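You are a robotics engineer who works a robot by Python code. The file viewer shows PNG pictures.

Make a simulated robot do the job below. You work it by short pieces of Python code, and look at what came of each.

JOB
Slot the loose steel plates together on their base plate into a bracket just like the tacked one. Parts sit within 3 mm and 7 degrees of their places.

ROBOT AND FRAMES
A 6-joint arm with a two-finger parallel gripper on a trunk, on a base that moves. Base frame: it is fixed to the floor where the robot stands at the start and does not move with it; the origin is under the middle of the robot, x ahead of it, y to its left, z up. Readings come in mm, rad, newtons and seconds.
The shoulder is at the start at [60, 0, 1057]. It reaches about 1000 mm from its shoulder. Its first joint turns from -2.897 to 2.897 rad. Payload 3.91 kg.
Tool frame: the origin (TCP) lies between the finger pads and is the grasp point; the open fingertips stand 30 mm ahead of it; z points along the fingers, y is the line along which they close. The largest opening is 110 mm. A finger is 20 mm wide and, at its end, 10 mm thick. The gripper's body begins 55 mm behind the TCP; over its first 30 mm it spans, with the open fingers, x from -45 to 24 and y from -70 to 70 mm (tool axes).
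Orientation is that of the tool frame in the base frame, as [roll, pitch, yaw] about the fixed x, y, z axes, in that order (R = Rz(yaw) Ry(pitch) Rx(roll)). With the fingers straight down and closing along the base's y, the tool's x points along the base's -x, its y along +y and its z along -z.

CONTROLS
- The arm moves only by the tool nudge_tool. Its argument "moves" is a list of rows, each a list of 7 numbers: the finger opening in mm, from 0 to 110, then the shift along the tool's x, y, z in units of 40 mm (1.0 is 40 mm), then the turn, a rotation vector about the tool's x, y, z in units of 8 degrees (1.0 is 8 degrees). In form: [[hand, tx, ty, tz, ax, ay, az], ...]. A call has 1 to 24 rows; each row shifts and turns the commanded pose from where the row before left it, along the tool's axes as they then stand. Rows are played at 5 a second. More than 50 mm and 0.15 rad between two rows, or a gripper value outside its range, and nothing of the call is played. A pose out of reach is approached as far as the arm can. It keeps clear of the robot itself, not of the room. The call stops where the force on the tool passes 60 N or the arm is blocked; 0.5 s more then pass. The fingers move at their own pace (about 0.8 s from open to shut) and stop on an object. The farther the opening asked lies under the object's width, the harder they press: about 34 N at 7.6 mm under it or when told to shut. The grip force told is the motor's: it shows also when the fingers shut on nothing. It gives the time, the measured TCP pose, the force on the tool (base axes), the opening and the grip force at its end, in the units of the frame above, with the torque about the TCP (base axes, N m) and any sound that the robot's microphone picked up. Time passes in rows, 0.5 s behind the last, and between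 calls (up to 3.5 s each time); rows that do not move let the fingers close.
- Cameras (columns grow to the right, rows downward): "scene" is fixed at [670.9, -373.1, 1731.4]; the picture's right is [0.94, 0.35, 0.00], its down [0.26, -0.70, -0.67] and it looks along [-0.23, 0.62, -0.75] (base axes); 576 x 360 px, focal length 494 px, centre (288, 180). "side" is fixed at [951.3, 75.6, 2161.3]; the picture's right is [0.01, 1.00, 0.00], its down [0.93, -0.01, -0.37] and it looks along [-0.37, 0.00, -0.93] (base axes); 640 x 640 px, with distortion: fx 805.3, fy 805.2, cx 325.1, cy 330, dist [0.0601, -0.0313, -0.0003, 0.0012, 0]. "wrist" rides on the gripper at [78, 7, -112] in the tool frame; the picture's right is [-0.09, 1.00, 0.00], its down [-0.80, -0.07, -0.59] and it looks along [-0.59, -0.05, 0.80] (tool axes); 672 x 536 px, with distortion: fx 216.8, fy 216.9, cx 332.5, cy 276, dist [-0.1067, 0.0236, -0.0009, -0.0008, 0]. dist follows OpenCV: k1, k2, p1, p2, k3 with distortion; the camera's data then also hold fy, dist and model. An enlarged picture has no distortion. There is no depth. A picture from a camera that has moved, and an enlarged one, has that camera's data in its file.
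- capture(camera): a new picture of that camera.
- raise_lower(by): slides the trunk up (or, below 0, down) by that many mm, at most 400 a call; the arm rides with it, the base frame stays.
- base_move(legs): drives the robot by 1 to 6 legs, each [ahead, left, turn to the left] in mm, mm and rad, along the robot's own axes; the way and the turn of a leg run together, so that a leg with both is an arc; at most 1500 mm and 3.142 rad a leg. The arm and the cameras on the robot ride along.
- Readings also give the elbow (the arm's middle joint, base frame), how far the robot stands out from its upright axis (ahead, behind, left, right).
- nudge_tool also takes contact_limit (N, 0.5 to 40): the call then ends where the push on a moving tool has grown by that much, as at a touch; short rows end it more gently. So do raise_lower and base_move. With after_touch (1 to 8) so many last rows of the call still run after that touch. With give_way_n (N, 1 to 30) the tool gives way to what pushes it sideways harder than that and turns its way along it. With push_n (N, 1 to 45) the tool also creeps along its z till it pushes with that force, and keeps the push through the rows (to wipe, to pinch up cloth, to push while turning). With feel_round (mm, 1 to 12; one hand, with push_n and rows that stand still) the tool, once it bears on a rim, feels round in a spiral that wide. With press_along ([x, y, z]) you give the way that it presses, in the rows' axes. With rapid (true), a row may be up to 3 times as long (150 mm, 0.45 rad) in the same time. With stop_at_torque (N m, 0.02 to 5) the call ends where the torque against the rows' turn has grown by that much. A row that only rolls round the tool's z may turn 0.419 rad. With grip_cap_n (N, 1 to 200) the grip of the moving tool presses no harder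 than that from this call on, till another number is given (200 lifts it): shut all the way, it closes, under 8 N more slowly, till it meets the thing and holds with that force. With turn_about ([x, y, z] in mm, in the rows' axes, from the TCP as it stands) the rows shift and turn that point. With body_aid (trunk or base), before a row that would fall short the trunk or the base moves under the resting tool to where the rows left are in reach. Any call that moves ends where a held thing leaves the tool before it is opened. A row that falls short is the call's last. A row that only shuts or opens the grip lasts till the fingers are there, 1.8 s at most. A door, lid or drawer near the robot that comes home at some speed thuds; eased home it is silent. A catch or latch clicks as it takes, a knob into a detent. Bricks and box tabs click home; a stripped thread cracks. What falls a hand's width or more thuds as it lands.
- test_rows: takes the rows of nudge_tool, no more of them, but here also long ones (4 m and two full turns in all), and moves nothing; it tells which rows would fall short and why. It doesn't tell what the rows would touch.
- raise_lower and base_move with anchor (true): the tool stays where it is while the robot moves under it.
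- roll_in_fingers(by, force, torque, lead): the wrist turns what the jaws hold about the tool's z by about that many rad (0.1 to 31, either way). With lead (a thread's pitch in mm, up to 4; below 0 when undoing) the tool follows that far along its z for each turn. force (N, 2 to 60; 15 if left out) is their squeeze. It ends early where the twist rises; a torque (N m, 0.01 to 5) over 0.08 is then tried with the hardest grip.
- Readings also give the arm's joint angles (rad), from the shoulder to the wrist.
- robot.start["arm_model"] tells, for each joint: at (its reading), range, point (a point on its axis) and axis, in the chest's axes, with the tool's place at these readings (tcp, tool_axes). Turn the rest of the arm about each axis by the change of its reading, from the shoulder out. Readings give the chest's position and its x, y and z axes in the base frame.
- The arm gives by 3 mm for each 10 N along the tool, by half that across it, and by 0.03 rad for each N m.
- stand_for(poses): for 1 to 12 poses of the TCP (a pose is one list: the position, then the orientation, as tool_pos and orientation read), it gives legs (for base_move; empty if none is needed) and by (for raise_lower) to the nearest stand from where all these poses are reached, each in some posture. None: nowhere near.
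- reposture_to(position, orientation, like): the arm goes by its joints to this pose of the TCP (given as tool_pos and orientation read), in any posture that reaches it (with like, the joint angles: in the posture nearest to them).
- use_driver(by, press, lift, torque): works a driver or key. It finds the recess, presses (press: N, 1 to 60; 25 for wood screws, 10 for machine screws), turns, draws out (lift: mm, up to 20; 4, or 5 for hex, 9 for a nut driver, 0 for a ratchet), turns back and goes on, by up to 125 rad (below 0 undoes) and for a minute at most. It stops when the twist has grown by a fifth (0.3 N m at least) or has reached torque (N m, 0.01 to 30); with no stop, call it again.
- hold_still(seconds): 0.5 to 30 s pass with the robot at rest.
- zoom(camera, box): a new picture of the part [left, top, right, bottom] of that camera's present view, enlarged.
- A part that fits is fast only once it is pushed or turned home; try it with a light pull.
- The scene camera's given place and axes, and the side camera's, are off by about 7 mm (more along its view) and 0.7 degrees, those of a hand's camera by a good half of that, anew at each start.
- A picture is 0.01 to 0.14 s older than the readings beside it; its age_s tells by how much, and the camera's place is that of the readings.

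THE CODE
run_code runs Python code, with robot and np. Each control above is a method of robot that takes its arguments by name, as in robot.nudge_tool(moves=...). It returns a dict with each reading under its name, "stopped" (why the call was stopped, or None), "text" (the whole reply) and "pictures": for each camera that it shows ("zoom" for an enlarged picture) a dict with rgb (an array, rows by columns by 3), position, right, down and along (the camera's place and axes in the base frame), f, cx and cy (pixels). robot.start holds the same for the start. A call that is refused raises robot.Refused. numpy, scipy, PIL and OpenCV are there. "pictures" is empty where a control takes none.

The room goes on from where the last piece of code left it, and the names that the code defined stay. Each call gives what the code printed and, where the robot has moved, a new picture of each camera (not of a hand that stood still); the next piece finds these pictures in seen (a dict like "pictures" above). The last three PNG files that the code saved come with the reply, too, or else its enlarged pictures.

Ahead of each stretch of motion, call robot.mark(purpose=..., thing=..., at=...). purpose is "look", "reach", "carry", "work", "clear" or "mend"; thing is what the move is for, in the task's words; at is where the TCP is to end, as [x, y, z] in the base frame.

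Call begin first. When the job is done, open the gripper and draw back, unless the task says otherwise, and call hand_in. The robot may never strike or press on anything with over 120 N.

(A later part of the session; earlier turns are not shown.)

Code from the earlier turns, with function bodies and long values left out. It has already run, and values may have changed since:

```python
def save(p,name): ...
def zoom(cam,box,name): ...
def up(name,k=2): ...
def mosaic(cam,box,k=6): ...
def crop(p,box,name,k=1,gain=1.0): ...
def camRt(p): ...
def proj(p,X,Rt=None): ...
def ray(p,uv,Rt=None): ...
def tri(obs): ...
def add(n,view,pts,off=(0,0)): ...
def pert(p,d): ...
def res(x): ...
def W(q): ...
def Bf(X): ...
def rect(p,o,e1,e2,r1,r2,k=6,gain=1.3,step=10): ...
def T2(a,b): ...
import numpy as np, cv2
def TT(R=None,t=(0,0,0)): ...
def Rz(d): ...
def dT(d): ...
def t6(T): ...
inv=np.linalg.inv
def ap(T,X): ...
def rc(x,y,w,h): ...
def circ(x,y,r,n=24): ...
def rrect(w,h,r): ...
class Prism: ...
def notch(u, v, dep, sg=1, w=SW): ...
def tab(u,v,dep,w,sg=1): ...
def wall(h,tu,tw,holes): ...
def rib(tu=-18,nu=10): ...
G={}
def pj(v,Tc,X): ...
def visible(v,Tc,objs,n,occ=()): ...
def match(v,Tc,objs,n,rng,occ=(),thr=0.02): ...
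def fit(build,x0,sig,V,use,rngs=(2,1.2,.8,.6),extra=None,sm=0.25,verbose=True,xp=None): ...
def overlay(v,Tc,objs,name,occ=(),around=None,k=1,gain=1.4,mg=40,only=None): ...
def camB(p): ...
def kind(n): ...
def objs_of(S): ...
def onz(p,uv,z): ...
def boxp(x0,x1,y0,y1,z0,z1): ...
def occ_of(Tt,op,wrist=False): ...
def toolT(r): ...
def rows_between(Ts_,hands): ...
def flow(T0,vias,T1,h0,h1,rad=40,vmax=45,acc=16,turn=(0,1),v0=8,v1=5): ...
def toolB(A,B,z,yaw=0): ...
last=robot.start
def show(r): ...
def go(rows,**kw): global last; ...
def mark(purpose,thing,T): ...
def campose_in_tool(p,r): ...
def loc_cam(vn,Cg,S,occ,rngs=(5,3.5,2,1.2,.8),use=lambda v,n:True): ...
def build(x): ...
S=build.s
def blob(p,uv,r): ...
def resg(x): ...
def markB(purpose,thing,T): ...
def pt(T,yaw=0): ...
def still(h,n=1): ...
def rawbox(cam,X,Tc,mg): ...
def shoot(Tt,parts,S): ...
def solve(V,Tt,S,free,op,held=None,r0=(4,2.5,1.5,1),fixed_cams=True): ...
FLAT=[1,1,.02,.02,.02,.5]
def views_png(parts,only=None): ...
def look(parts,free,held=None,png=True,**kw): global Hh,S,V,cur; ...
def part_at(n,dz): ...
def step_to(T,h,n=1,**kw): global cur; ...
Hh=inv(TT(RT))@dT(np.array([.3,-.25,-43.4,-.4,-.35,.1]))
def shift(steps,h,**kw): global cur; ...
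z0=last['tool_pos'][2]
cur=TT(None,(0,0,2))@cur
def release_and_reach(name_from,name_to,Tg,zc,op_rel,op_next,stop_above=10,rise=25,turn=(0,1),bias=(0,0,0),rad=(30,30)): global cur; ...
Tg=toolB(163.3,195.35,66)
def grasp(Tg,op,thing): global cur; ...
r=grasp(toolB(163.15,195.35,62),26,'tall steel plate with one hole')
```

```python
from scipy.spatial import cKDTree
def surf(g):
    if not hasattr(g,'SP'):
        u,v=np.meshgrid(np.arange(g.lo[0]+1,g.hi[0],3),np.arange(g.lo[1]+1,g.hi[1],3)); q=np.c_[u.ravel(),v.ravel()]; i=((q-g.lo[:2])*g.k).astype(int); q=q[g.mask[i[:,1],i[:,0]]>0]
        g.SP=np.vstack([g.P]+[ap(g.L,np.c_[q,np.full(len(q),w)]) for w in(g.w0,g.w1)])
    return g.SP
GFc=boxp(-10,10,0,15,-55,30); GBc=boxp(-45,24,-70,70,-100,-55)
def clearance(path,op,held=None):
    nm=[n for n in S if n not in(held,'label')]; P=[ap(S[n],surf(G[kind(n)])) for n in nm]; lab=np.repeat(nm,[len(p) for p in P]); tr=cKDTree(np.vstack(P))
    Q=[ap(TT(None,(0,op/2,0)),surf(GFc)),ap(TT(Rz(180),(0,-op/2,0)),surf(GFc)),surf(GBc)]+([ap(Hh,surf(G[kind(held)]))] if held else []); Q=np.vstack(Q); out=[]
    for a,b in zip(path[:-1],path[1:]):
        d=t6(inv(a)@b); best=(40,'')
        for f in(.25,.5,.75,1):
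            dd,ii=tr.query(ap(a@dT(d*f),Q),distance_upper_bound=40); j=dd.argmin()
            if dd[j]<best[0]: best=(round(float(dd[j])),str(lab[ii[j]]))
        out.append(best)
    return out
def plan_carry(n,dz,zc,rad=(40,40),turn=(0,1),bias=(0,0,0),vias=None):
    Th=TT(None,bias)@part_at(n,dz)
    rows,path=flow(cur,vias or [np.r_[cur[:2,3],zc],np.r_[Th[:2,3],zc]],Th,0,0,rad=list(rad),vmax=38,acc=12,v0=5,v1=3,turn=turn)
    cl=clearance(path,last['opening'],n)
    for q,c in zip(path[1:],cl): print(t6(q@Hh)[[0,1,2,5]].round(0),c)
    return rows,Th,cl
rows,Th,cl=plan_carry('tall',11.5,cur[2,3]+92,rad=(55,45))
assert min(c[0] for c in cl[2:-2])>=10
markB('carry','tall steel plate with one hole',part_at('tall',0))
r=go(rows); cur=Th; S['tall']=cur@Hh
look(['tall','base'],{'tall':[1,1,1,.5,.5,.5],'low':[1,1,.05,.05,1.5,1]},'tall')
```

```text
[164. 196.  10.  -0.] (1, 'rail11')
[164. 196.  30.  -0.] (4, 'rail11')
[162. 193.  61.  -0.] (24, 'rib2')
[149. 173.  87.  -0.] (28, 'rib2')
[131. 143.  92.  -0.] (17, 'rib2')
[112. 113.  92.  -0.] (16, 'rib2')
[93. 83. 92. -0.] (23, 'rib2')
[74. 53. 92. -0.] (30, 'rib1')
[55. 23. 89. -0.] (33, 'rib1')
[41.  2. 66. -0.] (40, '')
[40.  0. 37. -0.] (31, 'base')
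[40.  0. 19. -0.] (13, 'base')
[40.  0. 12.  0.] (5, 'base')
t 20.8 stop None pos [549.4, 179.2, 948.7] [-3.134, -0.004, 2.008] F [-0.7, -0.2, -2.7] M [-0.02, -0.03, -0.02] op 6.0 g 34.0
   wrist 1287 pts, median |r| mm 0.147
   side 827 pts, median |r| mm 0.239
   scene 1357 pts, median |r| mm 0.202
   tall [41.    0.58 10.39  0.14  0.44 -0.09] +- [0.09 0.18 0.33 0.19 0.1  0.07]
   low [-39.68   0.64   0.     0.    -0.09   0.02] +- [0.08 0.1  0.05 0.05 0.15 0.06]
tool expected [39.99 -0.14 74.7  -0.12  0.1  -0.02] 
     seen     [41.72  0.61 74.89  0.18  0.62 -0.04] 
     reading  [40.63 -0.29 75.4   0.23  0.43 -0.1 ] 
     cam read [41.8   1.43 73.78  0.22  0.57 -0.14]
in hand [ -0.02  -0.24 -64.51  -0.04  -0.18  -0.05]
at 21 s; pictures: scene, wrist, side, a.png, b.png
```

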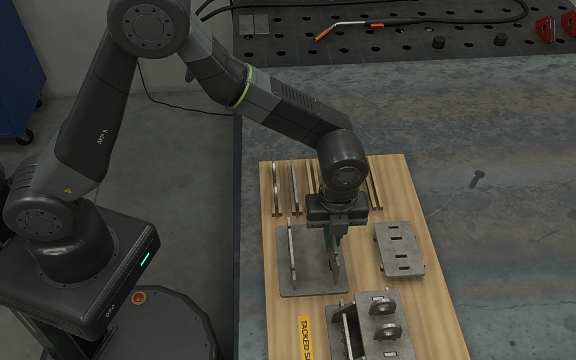

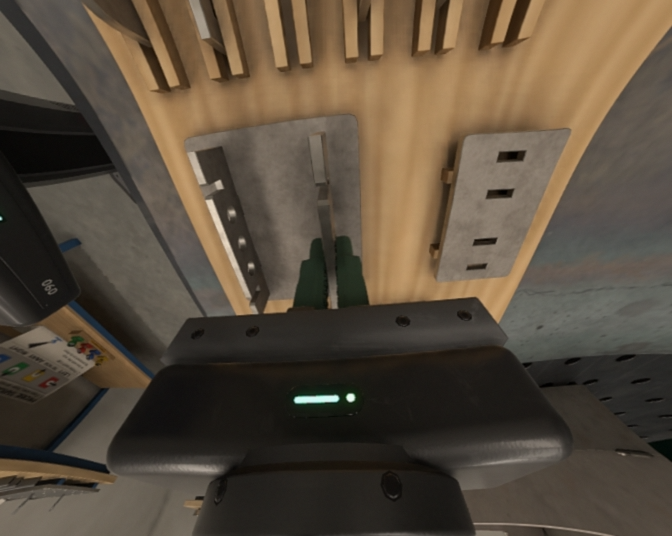

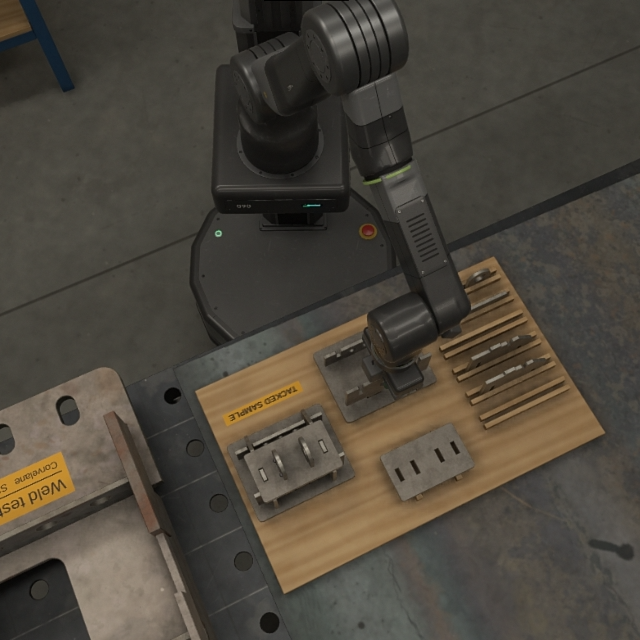

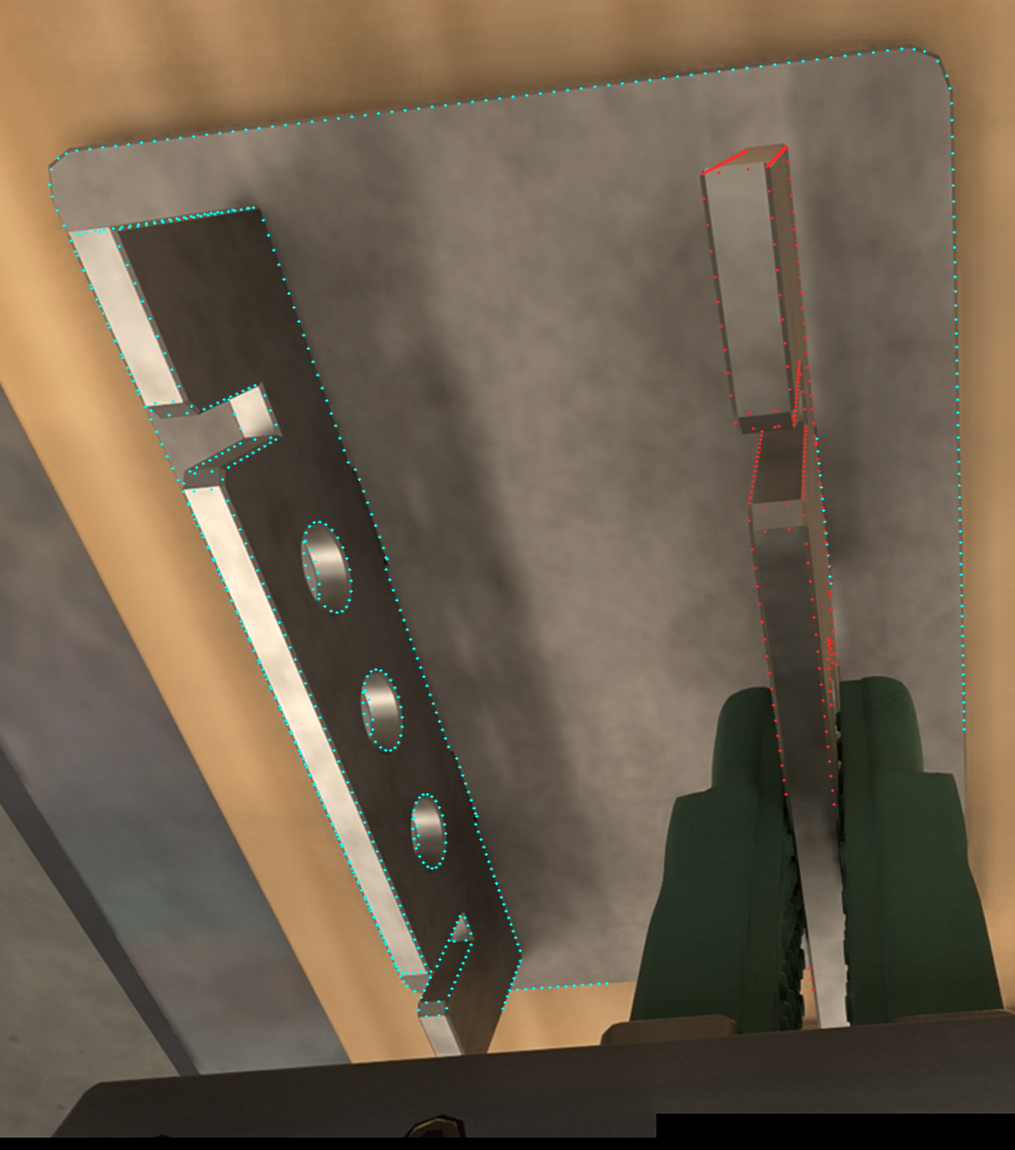

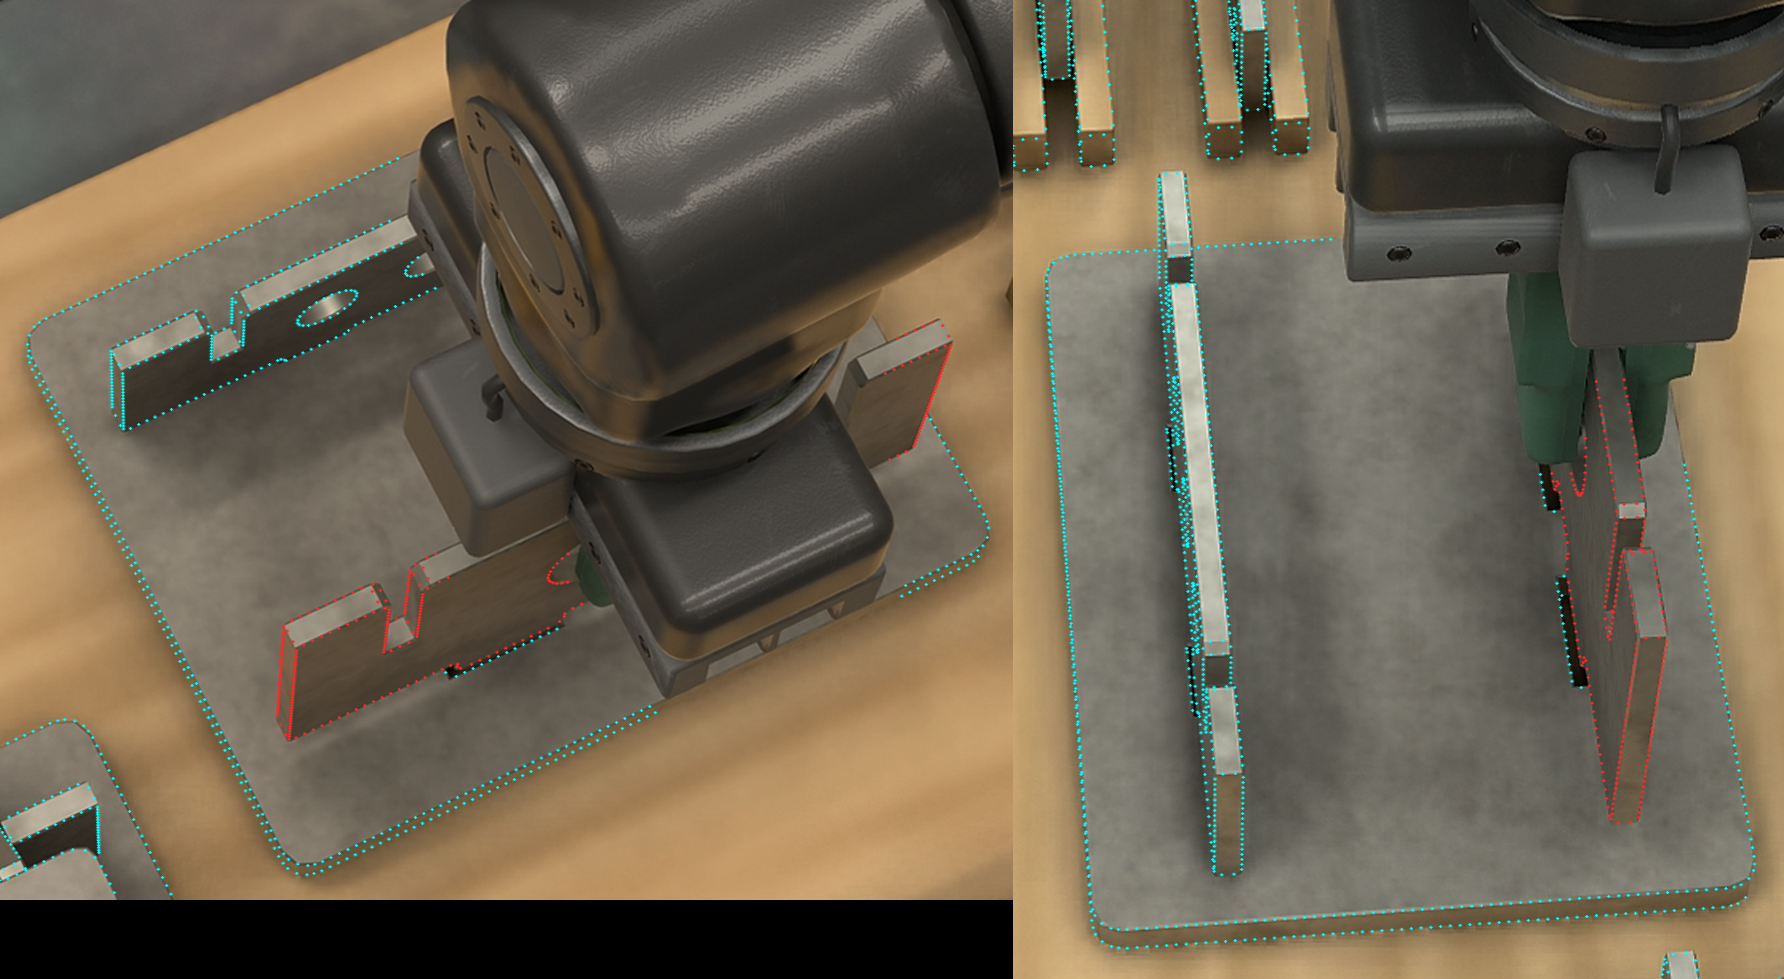

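```python
z0=last['tool_pos'][2]; zc0=cur[2,3]
r=shift([(-.9,-.35,-1.2),(0,0,-1.5),(0,0,-3),(0,0,-3.5),(0,0,-3)],0,contact_limit=8)
print(r['tool_pos'][2]-z0)
cur[2,3]=zc0+r['tool_pos'][2]-z0; S['tall']=cur@Hh
look(['tall','base'],{'tall':[1,1,1,.5,.5,.5]},'tall')
```

```text
t 22.1 stop None pos [549.3, 179.1, 937.0] [-3.134, -0.002, 2.006] F [-1.8, 1.7, -1.2] M [-0.07, -0.03, 0.0] op 6.0 g 34.1
-11.700000000000045
   wrist 1154 pts, median |r| mm 0.198
   side 793 pts, median |r| mm 0.241
   scene 1248 pts, median |r| mm 0.199
   tall [39.74 -0.31 -0.48  0.03  0.31 -0.07] +- [0.11 0.17 0.35 0.19 0.11 0.07]
tool expected [40.82  0.26 63.19  0.18  0.62 -0.04] 
     seen     [40.25 -0.39 64.01  0.21  0.51 -0.03] 
     reading  [40.49 -0.34 63.7   0.12  0.43 -0.21] 
     cam read [40.82 -0.75 63.53  0.17  0.5  -0.08]
in hand [  0.07  -0.15 -64.48  -0.17  -0.21  -0.03]
at 22 s; pictures: scene, wrist, side, a.png, b.png
```

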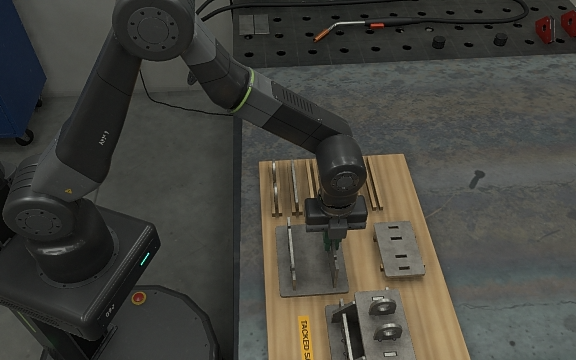

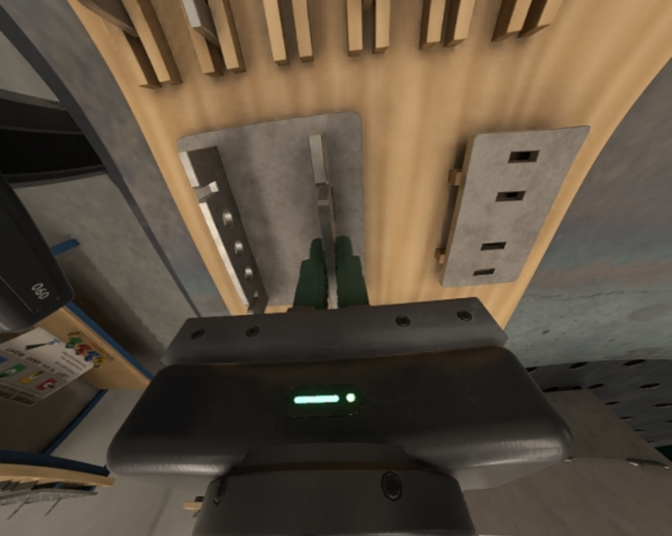

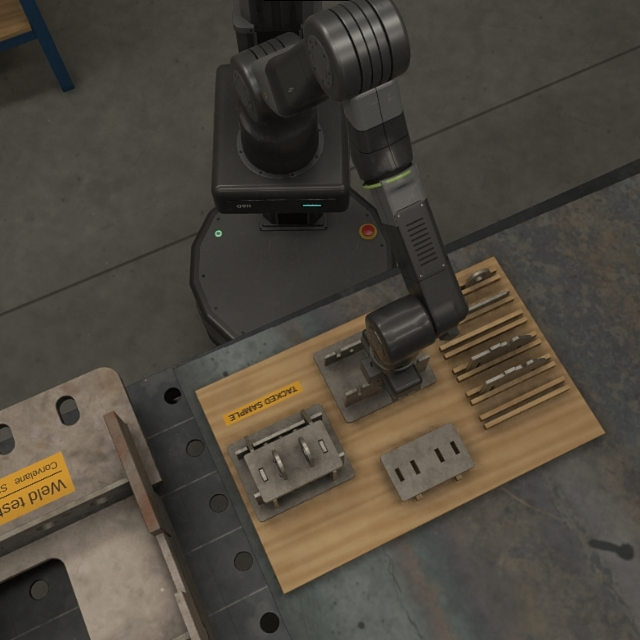

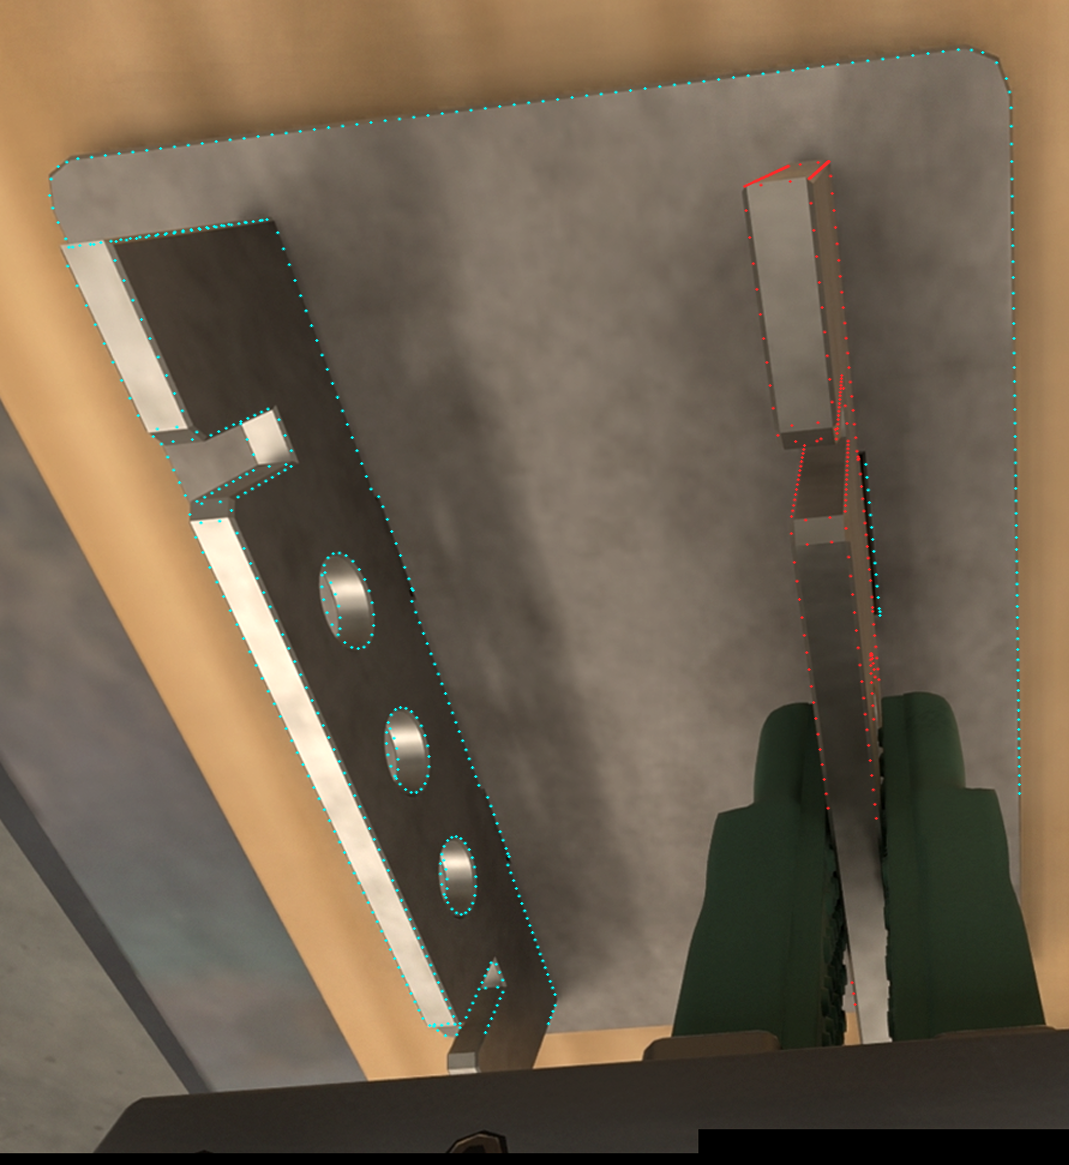

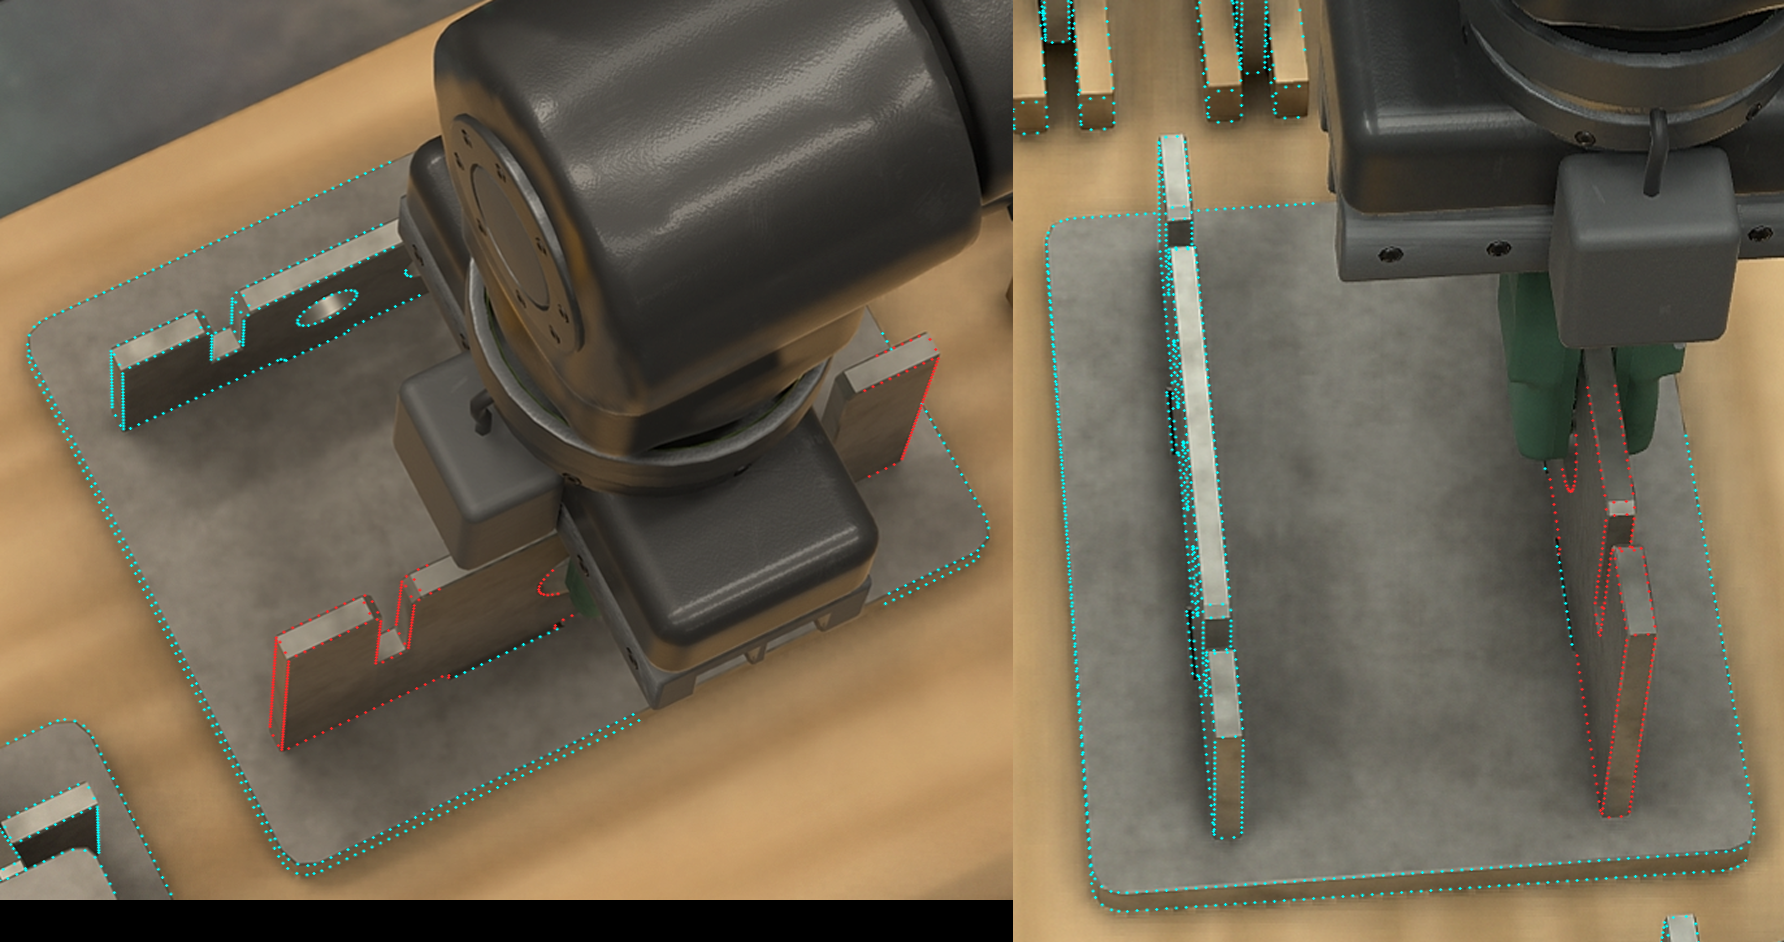

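```python
S['tall']=TT(None,(39.8,-.3,0))
Tg=toolB(73.2,191.5,52)
r=release_and_reach('tall steel plate with one hole','first sloped steel cross plate',Tg,126,26,26,rise=42,rad=(20,30))
look(['rib1','rib2','base','tall'],{'tall':[1,1,.05,.05,1.5,1]})
```

```text
t 24.8 stop None pos [550.9, 178.0, 979.0] [-3.132, -0.004, 2.006] F [0.4, -0.1, -0.1] M [-0.01, -0.01, 0.01] op 25.8 g 0.0
[[40.0, -0.0, 106.0], [41.0, 4.0, 120.0], [45.0, 28.0, 126.0], [51.0, 65.0, 126.0], [58.0, 104.0, 126.0], [65.0, 143.0, 126.0], [71.0, 181.0, 121.0], [73.0, 192.0, 92.0], [73.0, 192.0, 71.0], [73.0, 192.0, 62.0]]
t 27.0 stop None pos [497.4, 365.9, 932.5] [-3.138, -0.001, 2.004] F [-0.3, -0.4, -0.2] M [0.0, 0.01, 0.01] op 25.8 g 0.0
   wrist 1631 pts, median |r| mm 0.276
   side 2555 pts, median |r| mm 0.221
   scene 3088 pts, median |r| mm 0.202
   tall [39.78 -0.3  -0.01 -0.   -0.09 -0.08] +- [0.1  0.1  0.05 0.05 0.1  0.05]
tool expected [ 73.2 191.5  62.    0.    0.    0. ] 
     seen     [ 72.33 191.49  58.65  -0.08   0.42  -0.19] 
     reading  [ 72.9  190.81  59.2    0.06   0.21  -0.33] 
     cam read [ 73.12 191.54  59.9    0.02   0.24  -0.22]
at 27 s; pictures: scene, wrist, side, a.png
```

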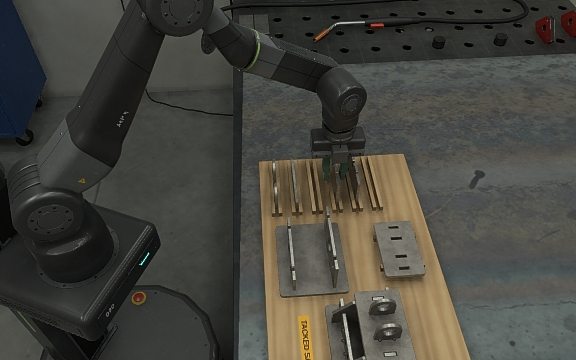

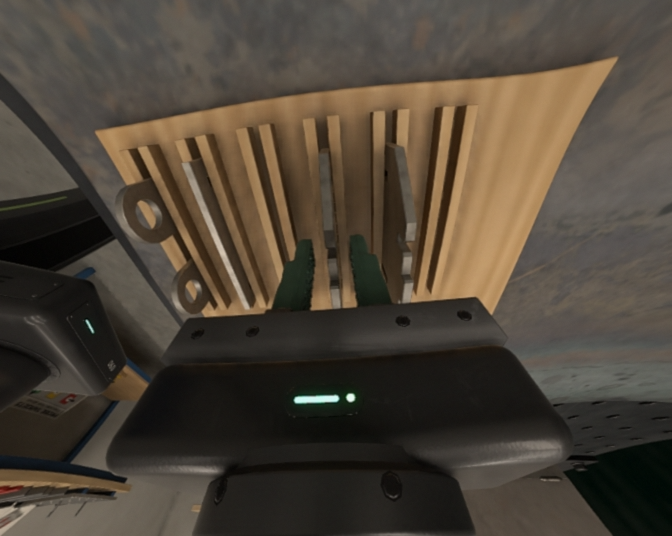

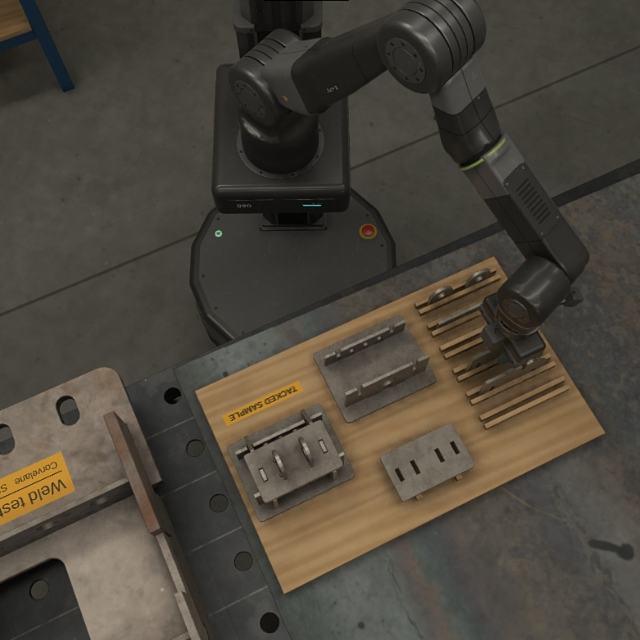

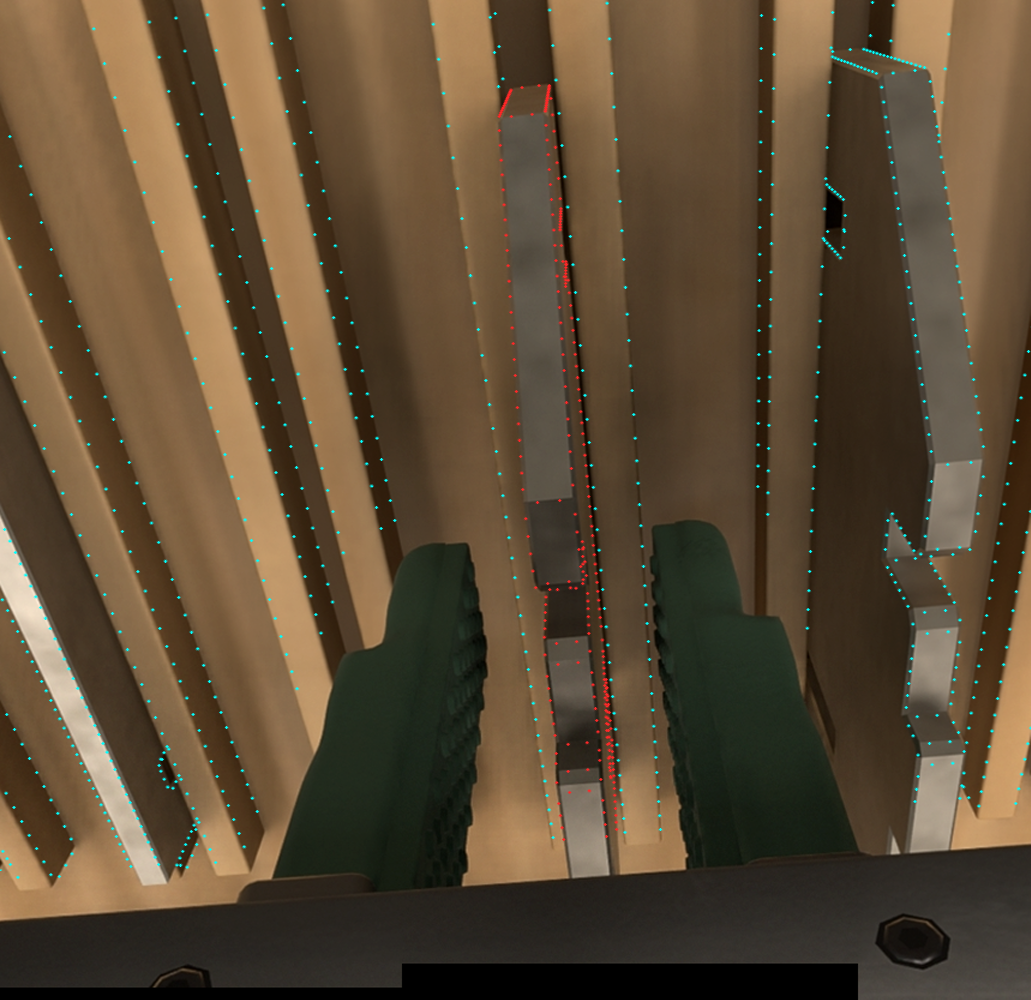

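```python
def at(p):
    T=cur.copy(); T[:3,3]=p; return T
r=grasp(at((73.35,191.5,52)),26,'first sloped steel cross plate')
look(['rib1','rail4','rail9'],{'rib1':[1.5,1,.3,.3,1,1]},'rib1')
rows,Th,cl=plan_carry('rib1',76,cur[2,3]+102,rad=(50,14),turn=(.25,.9))
print(robot.test_rows(moves=rows)['text'])
```

```text
t 28.4 stop None pos [499.3, 366.2, 926.3] [3.14, 0.001, 2.005] F [-1.3, 1.3, -0.2] M [-0.05, 0.02, -0.02] op 6.1 g 33.2
   wrist 1540 pts, median |r| mm 0.313
   side 1122 pts, median |r| mm 0.219
   scene 1197 pts, median |r| mm 0.222
   rib1 [ 73.75 195.46  -8.03  -0.04  -0.18  -0.23] +- [0.12 0.22 0.24 0.21 0.14 0.1 ]
tool expected [ 73.35 191.5   52.    -0.08   0.42  -0.19] 
     seen     [ 73.58 190.77  52.24  -0.17   0.02  -0.16] 
     reading  [ 74.75 190.27  53.    -0.06  -0.09  -0.27] 
     cam read [ 75.04 192.27  52.83  -0.11  -0.2   -0.12]
in hand [  0.17   4.87 -60.26   0.13  -0.2   -0.07]
[ 74. 195.   3.  -0.] (1, 'rail7')
[ 74. 195.  24.  -0.] (4, 'rail7')
[ 73. 195.  57.  -0.] (24, 'rib2')
[ 69. 180.  85.   1.] (36, 'rib2')
[ 63. 160.  93.   8.] (40, '')
[ 58. 144.  94.  16.] (40, 'tall')
[ 52. 127.  94.  24.] (37, 'tall')
[ 47. 110.  94.  32.] (32, 'tall')
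[42. 94. 94. 40.] (26, 'tall')
[37. 77. 94. 48.] (24, 'tall')
[32. 60. 94. 56.] (24, 'tall')
[27. 43. 94. 64.] (24, 'tall')
[22. 27. 94. 72.] (24, 'tall')
[17. 10. 94. 79.] (24, 'tall')
[ 12. -10.  94.  87.] (24, 'tall')
[  4. -36.  94.  90.] (24, 'tall')
[  0. -50.  84.  90.] (15, 'tall')
[  0. -50.  76.  90.] (8, 'tall')
every row is in reach
at 28 s; pictures: scene, wrist, side, a.png, b.png
```

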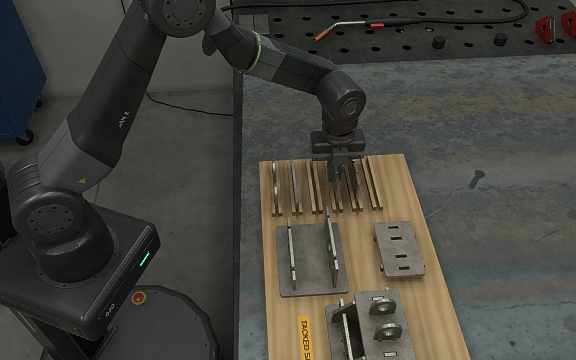

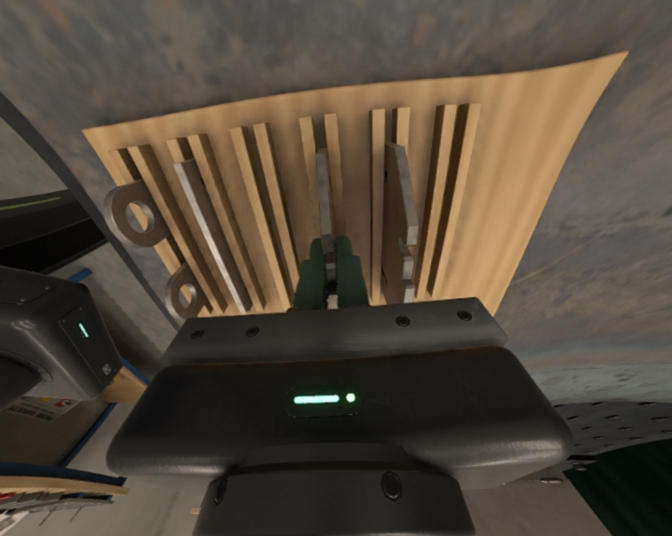

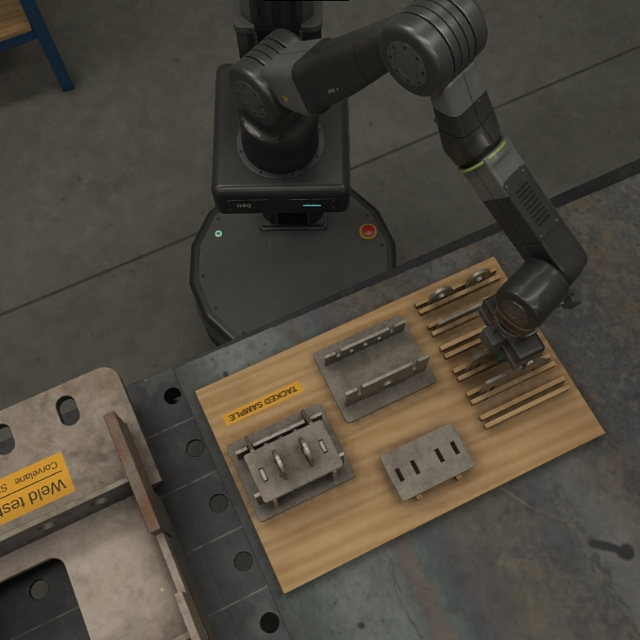

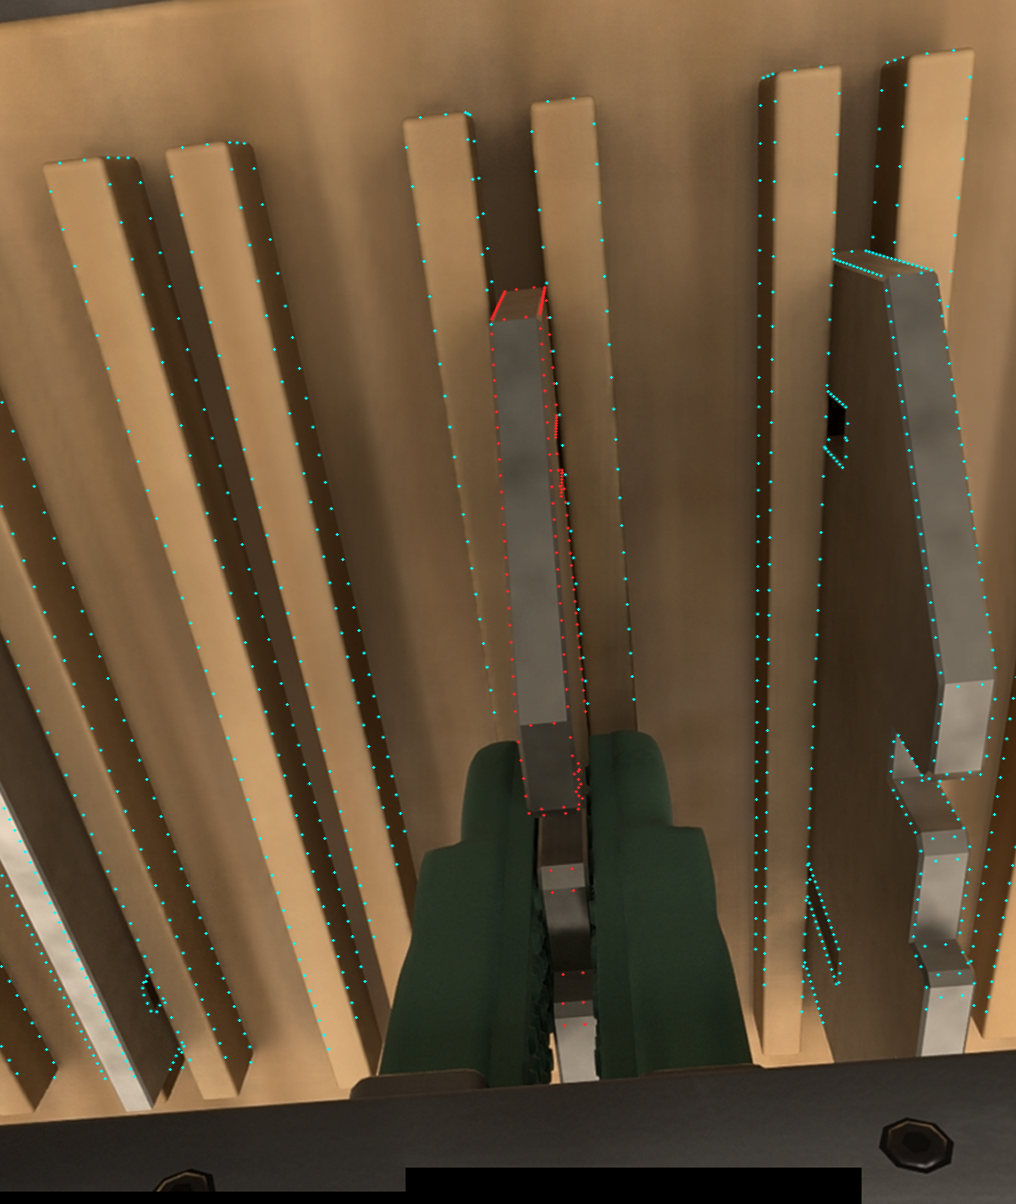

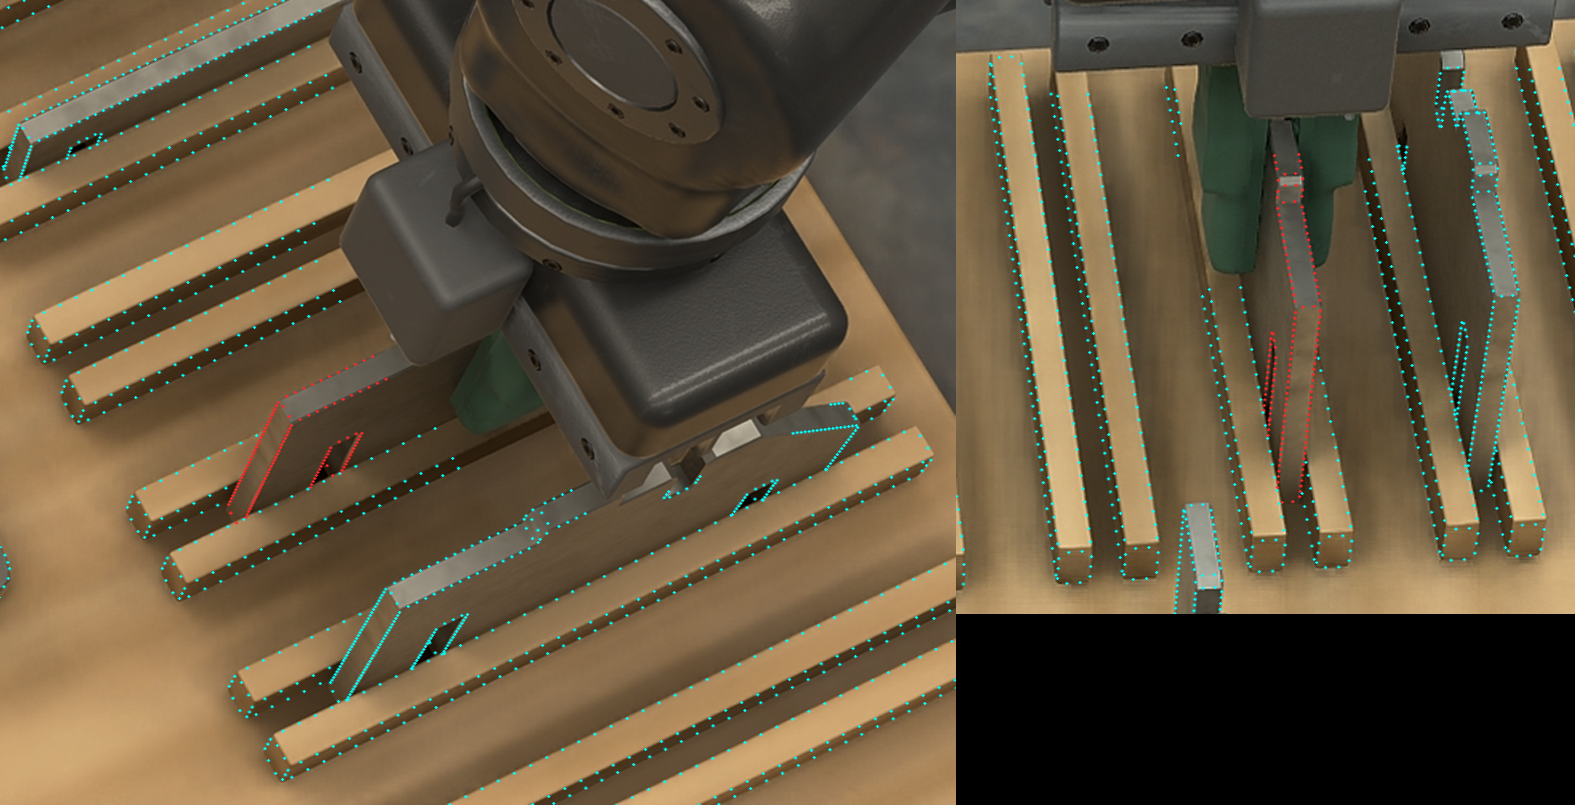

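```python
markB('carry','first sloped steel cross plate',part_at('rib1',0))
r=go(rows); cur=Th; S['rib1']=cur@Hh
look(['rib1','base','tall'],{'rib1':[1,1,1,.5,.5,.5]},'rib1')
```

```text
t 32.4 stop None pos [539.7, 119.9, 1009.2] [-3.141, -0.003, -2.704] F [0.2, 0.6, -3.0] M [0.03, -0.04, 0.01] op 6.1 g 33.7
   wrist 3460 pts, median |r| mm 0.236
   side 1124 pts, median |r| mm 0.234
   scene 1308 pts, median |r| mm 0.204
   rib1 [  1.44 -50.65  75.29  -0.01   0.5    0.15] +- [0.12 0.12 0.22 0.18 0.13 0.1 ]
tool expected [  4.74 -49.96 136.27  -0.2   -0.13   0.07] 
     seen     [  6.43 -50.61 136.35  -0.2    0.17   0.06] 
     reading  [  6.64 -49.85 135.9   -0.03   0.17  -0.08] 
     cam read [  5.29 -50.63 135.62  -0.17   0.15   0.1 ]
in hand [  0.18   4.8  -61.08   0.32  -0.19   0.09]
at 32 s; pictures: scene, wrist, side, a.png, b.png
```

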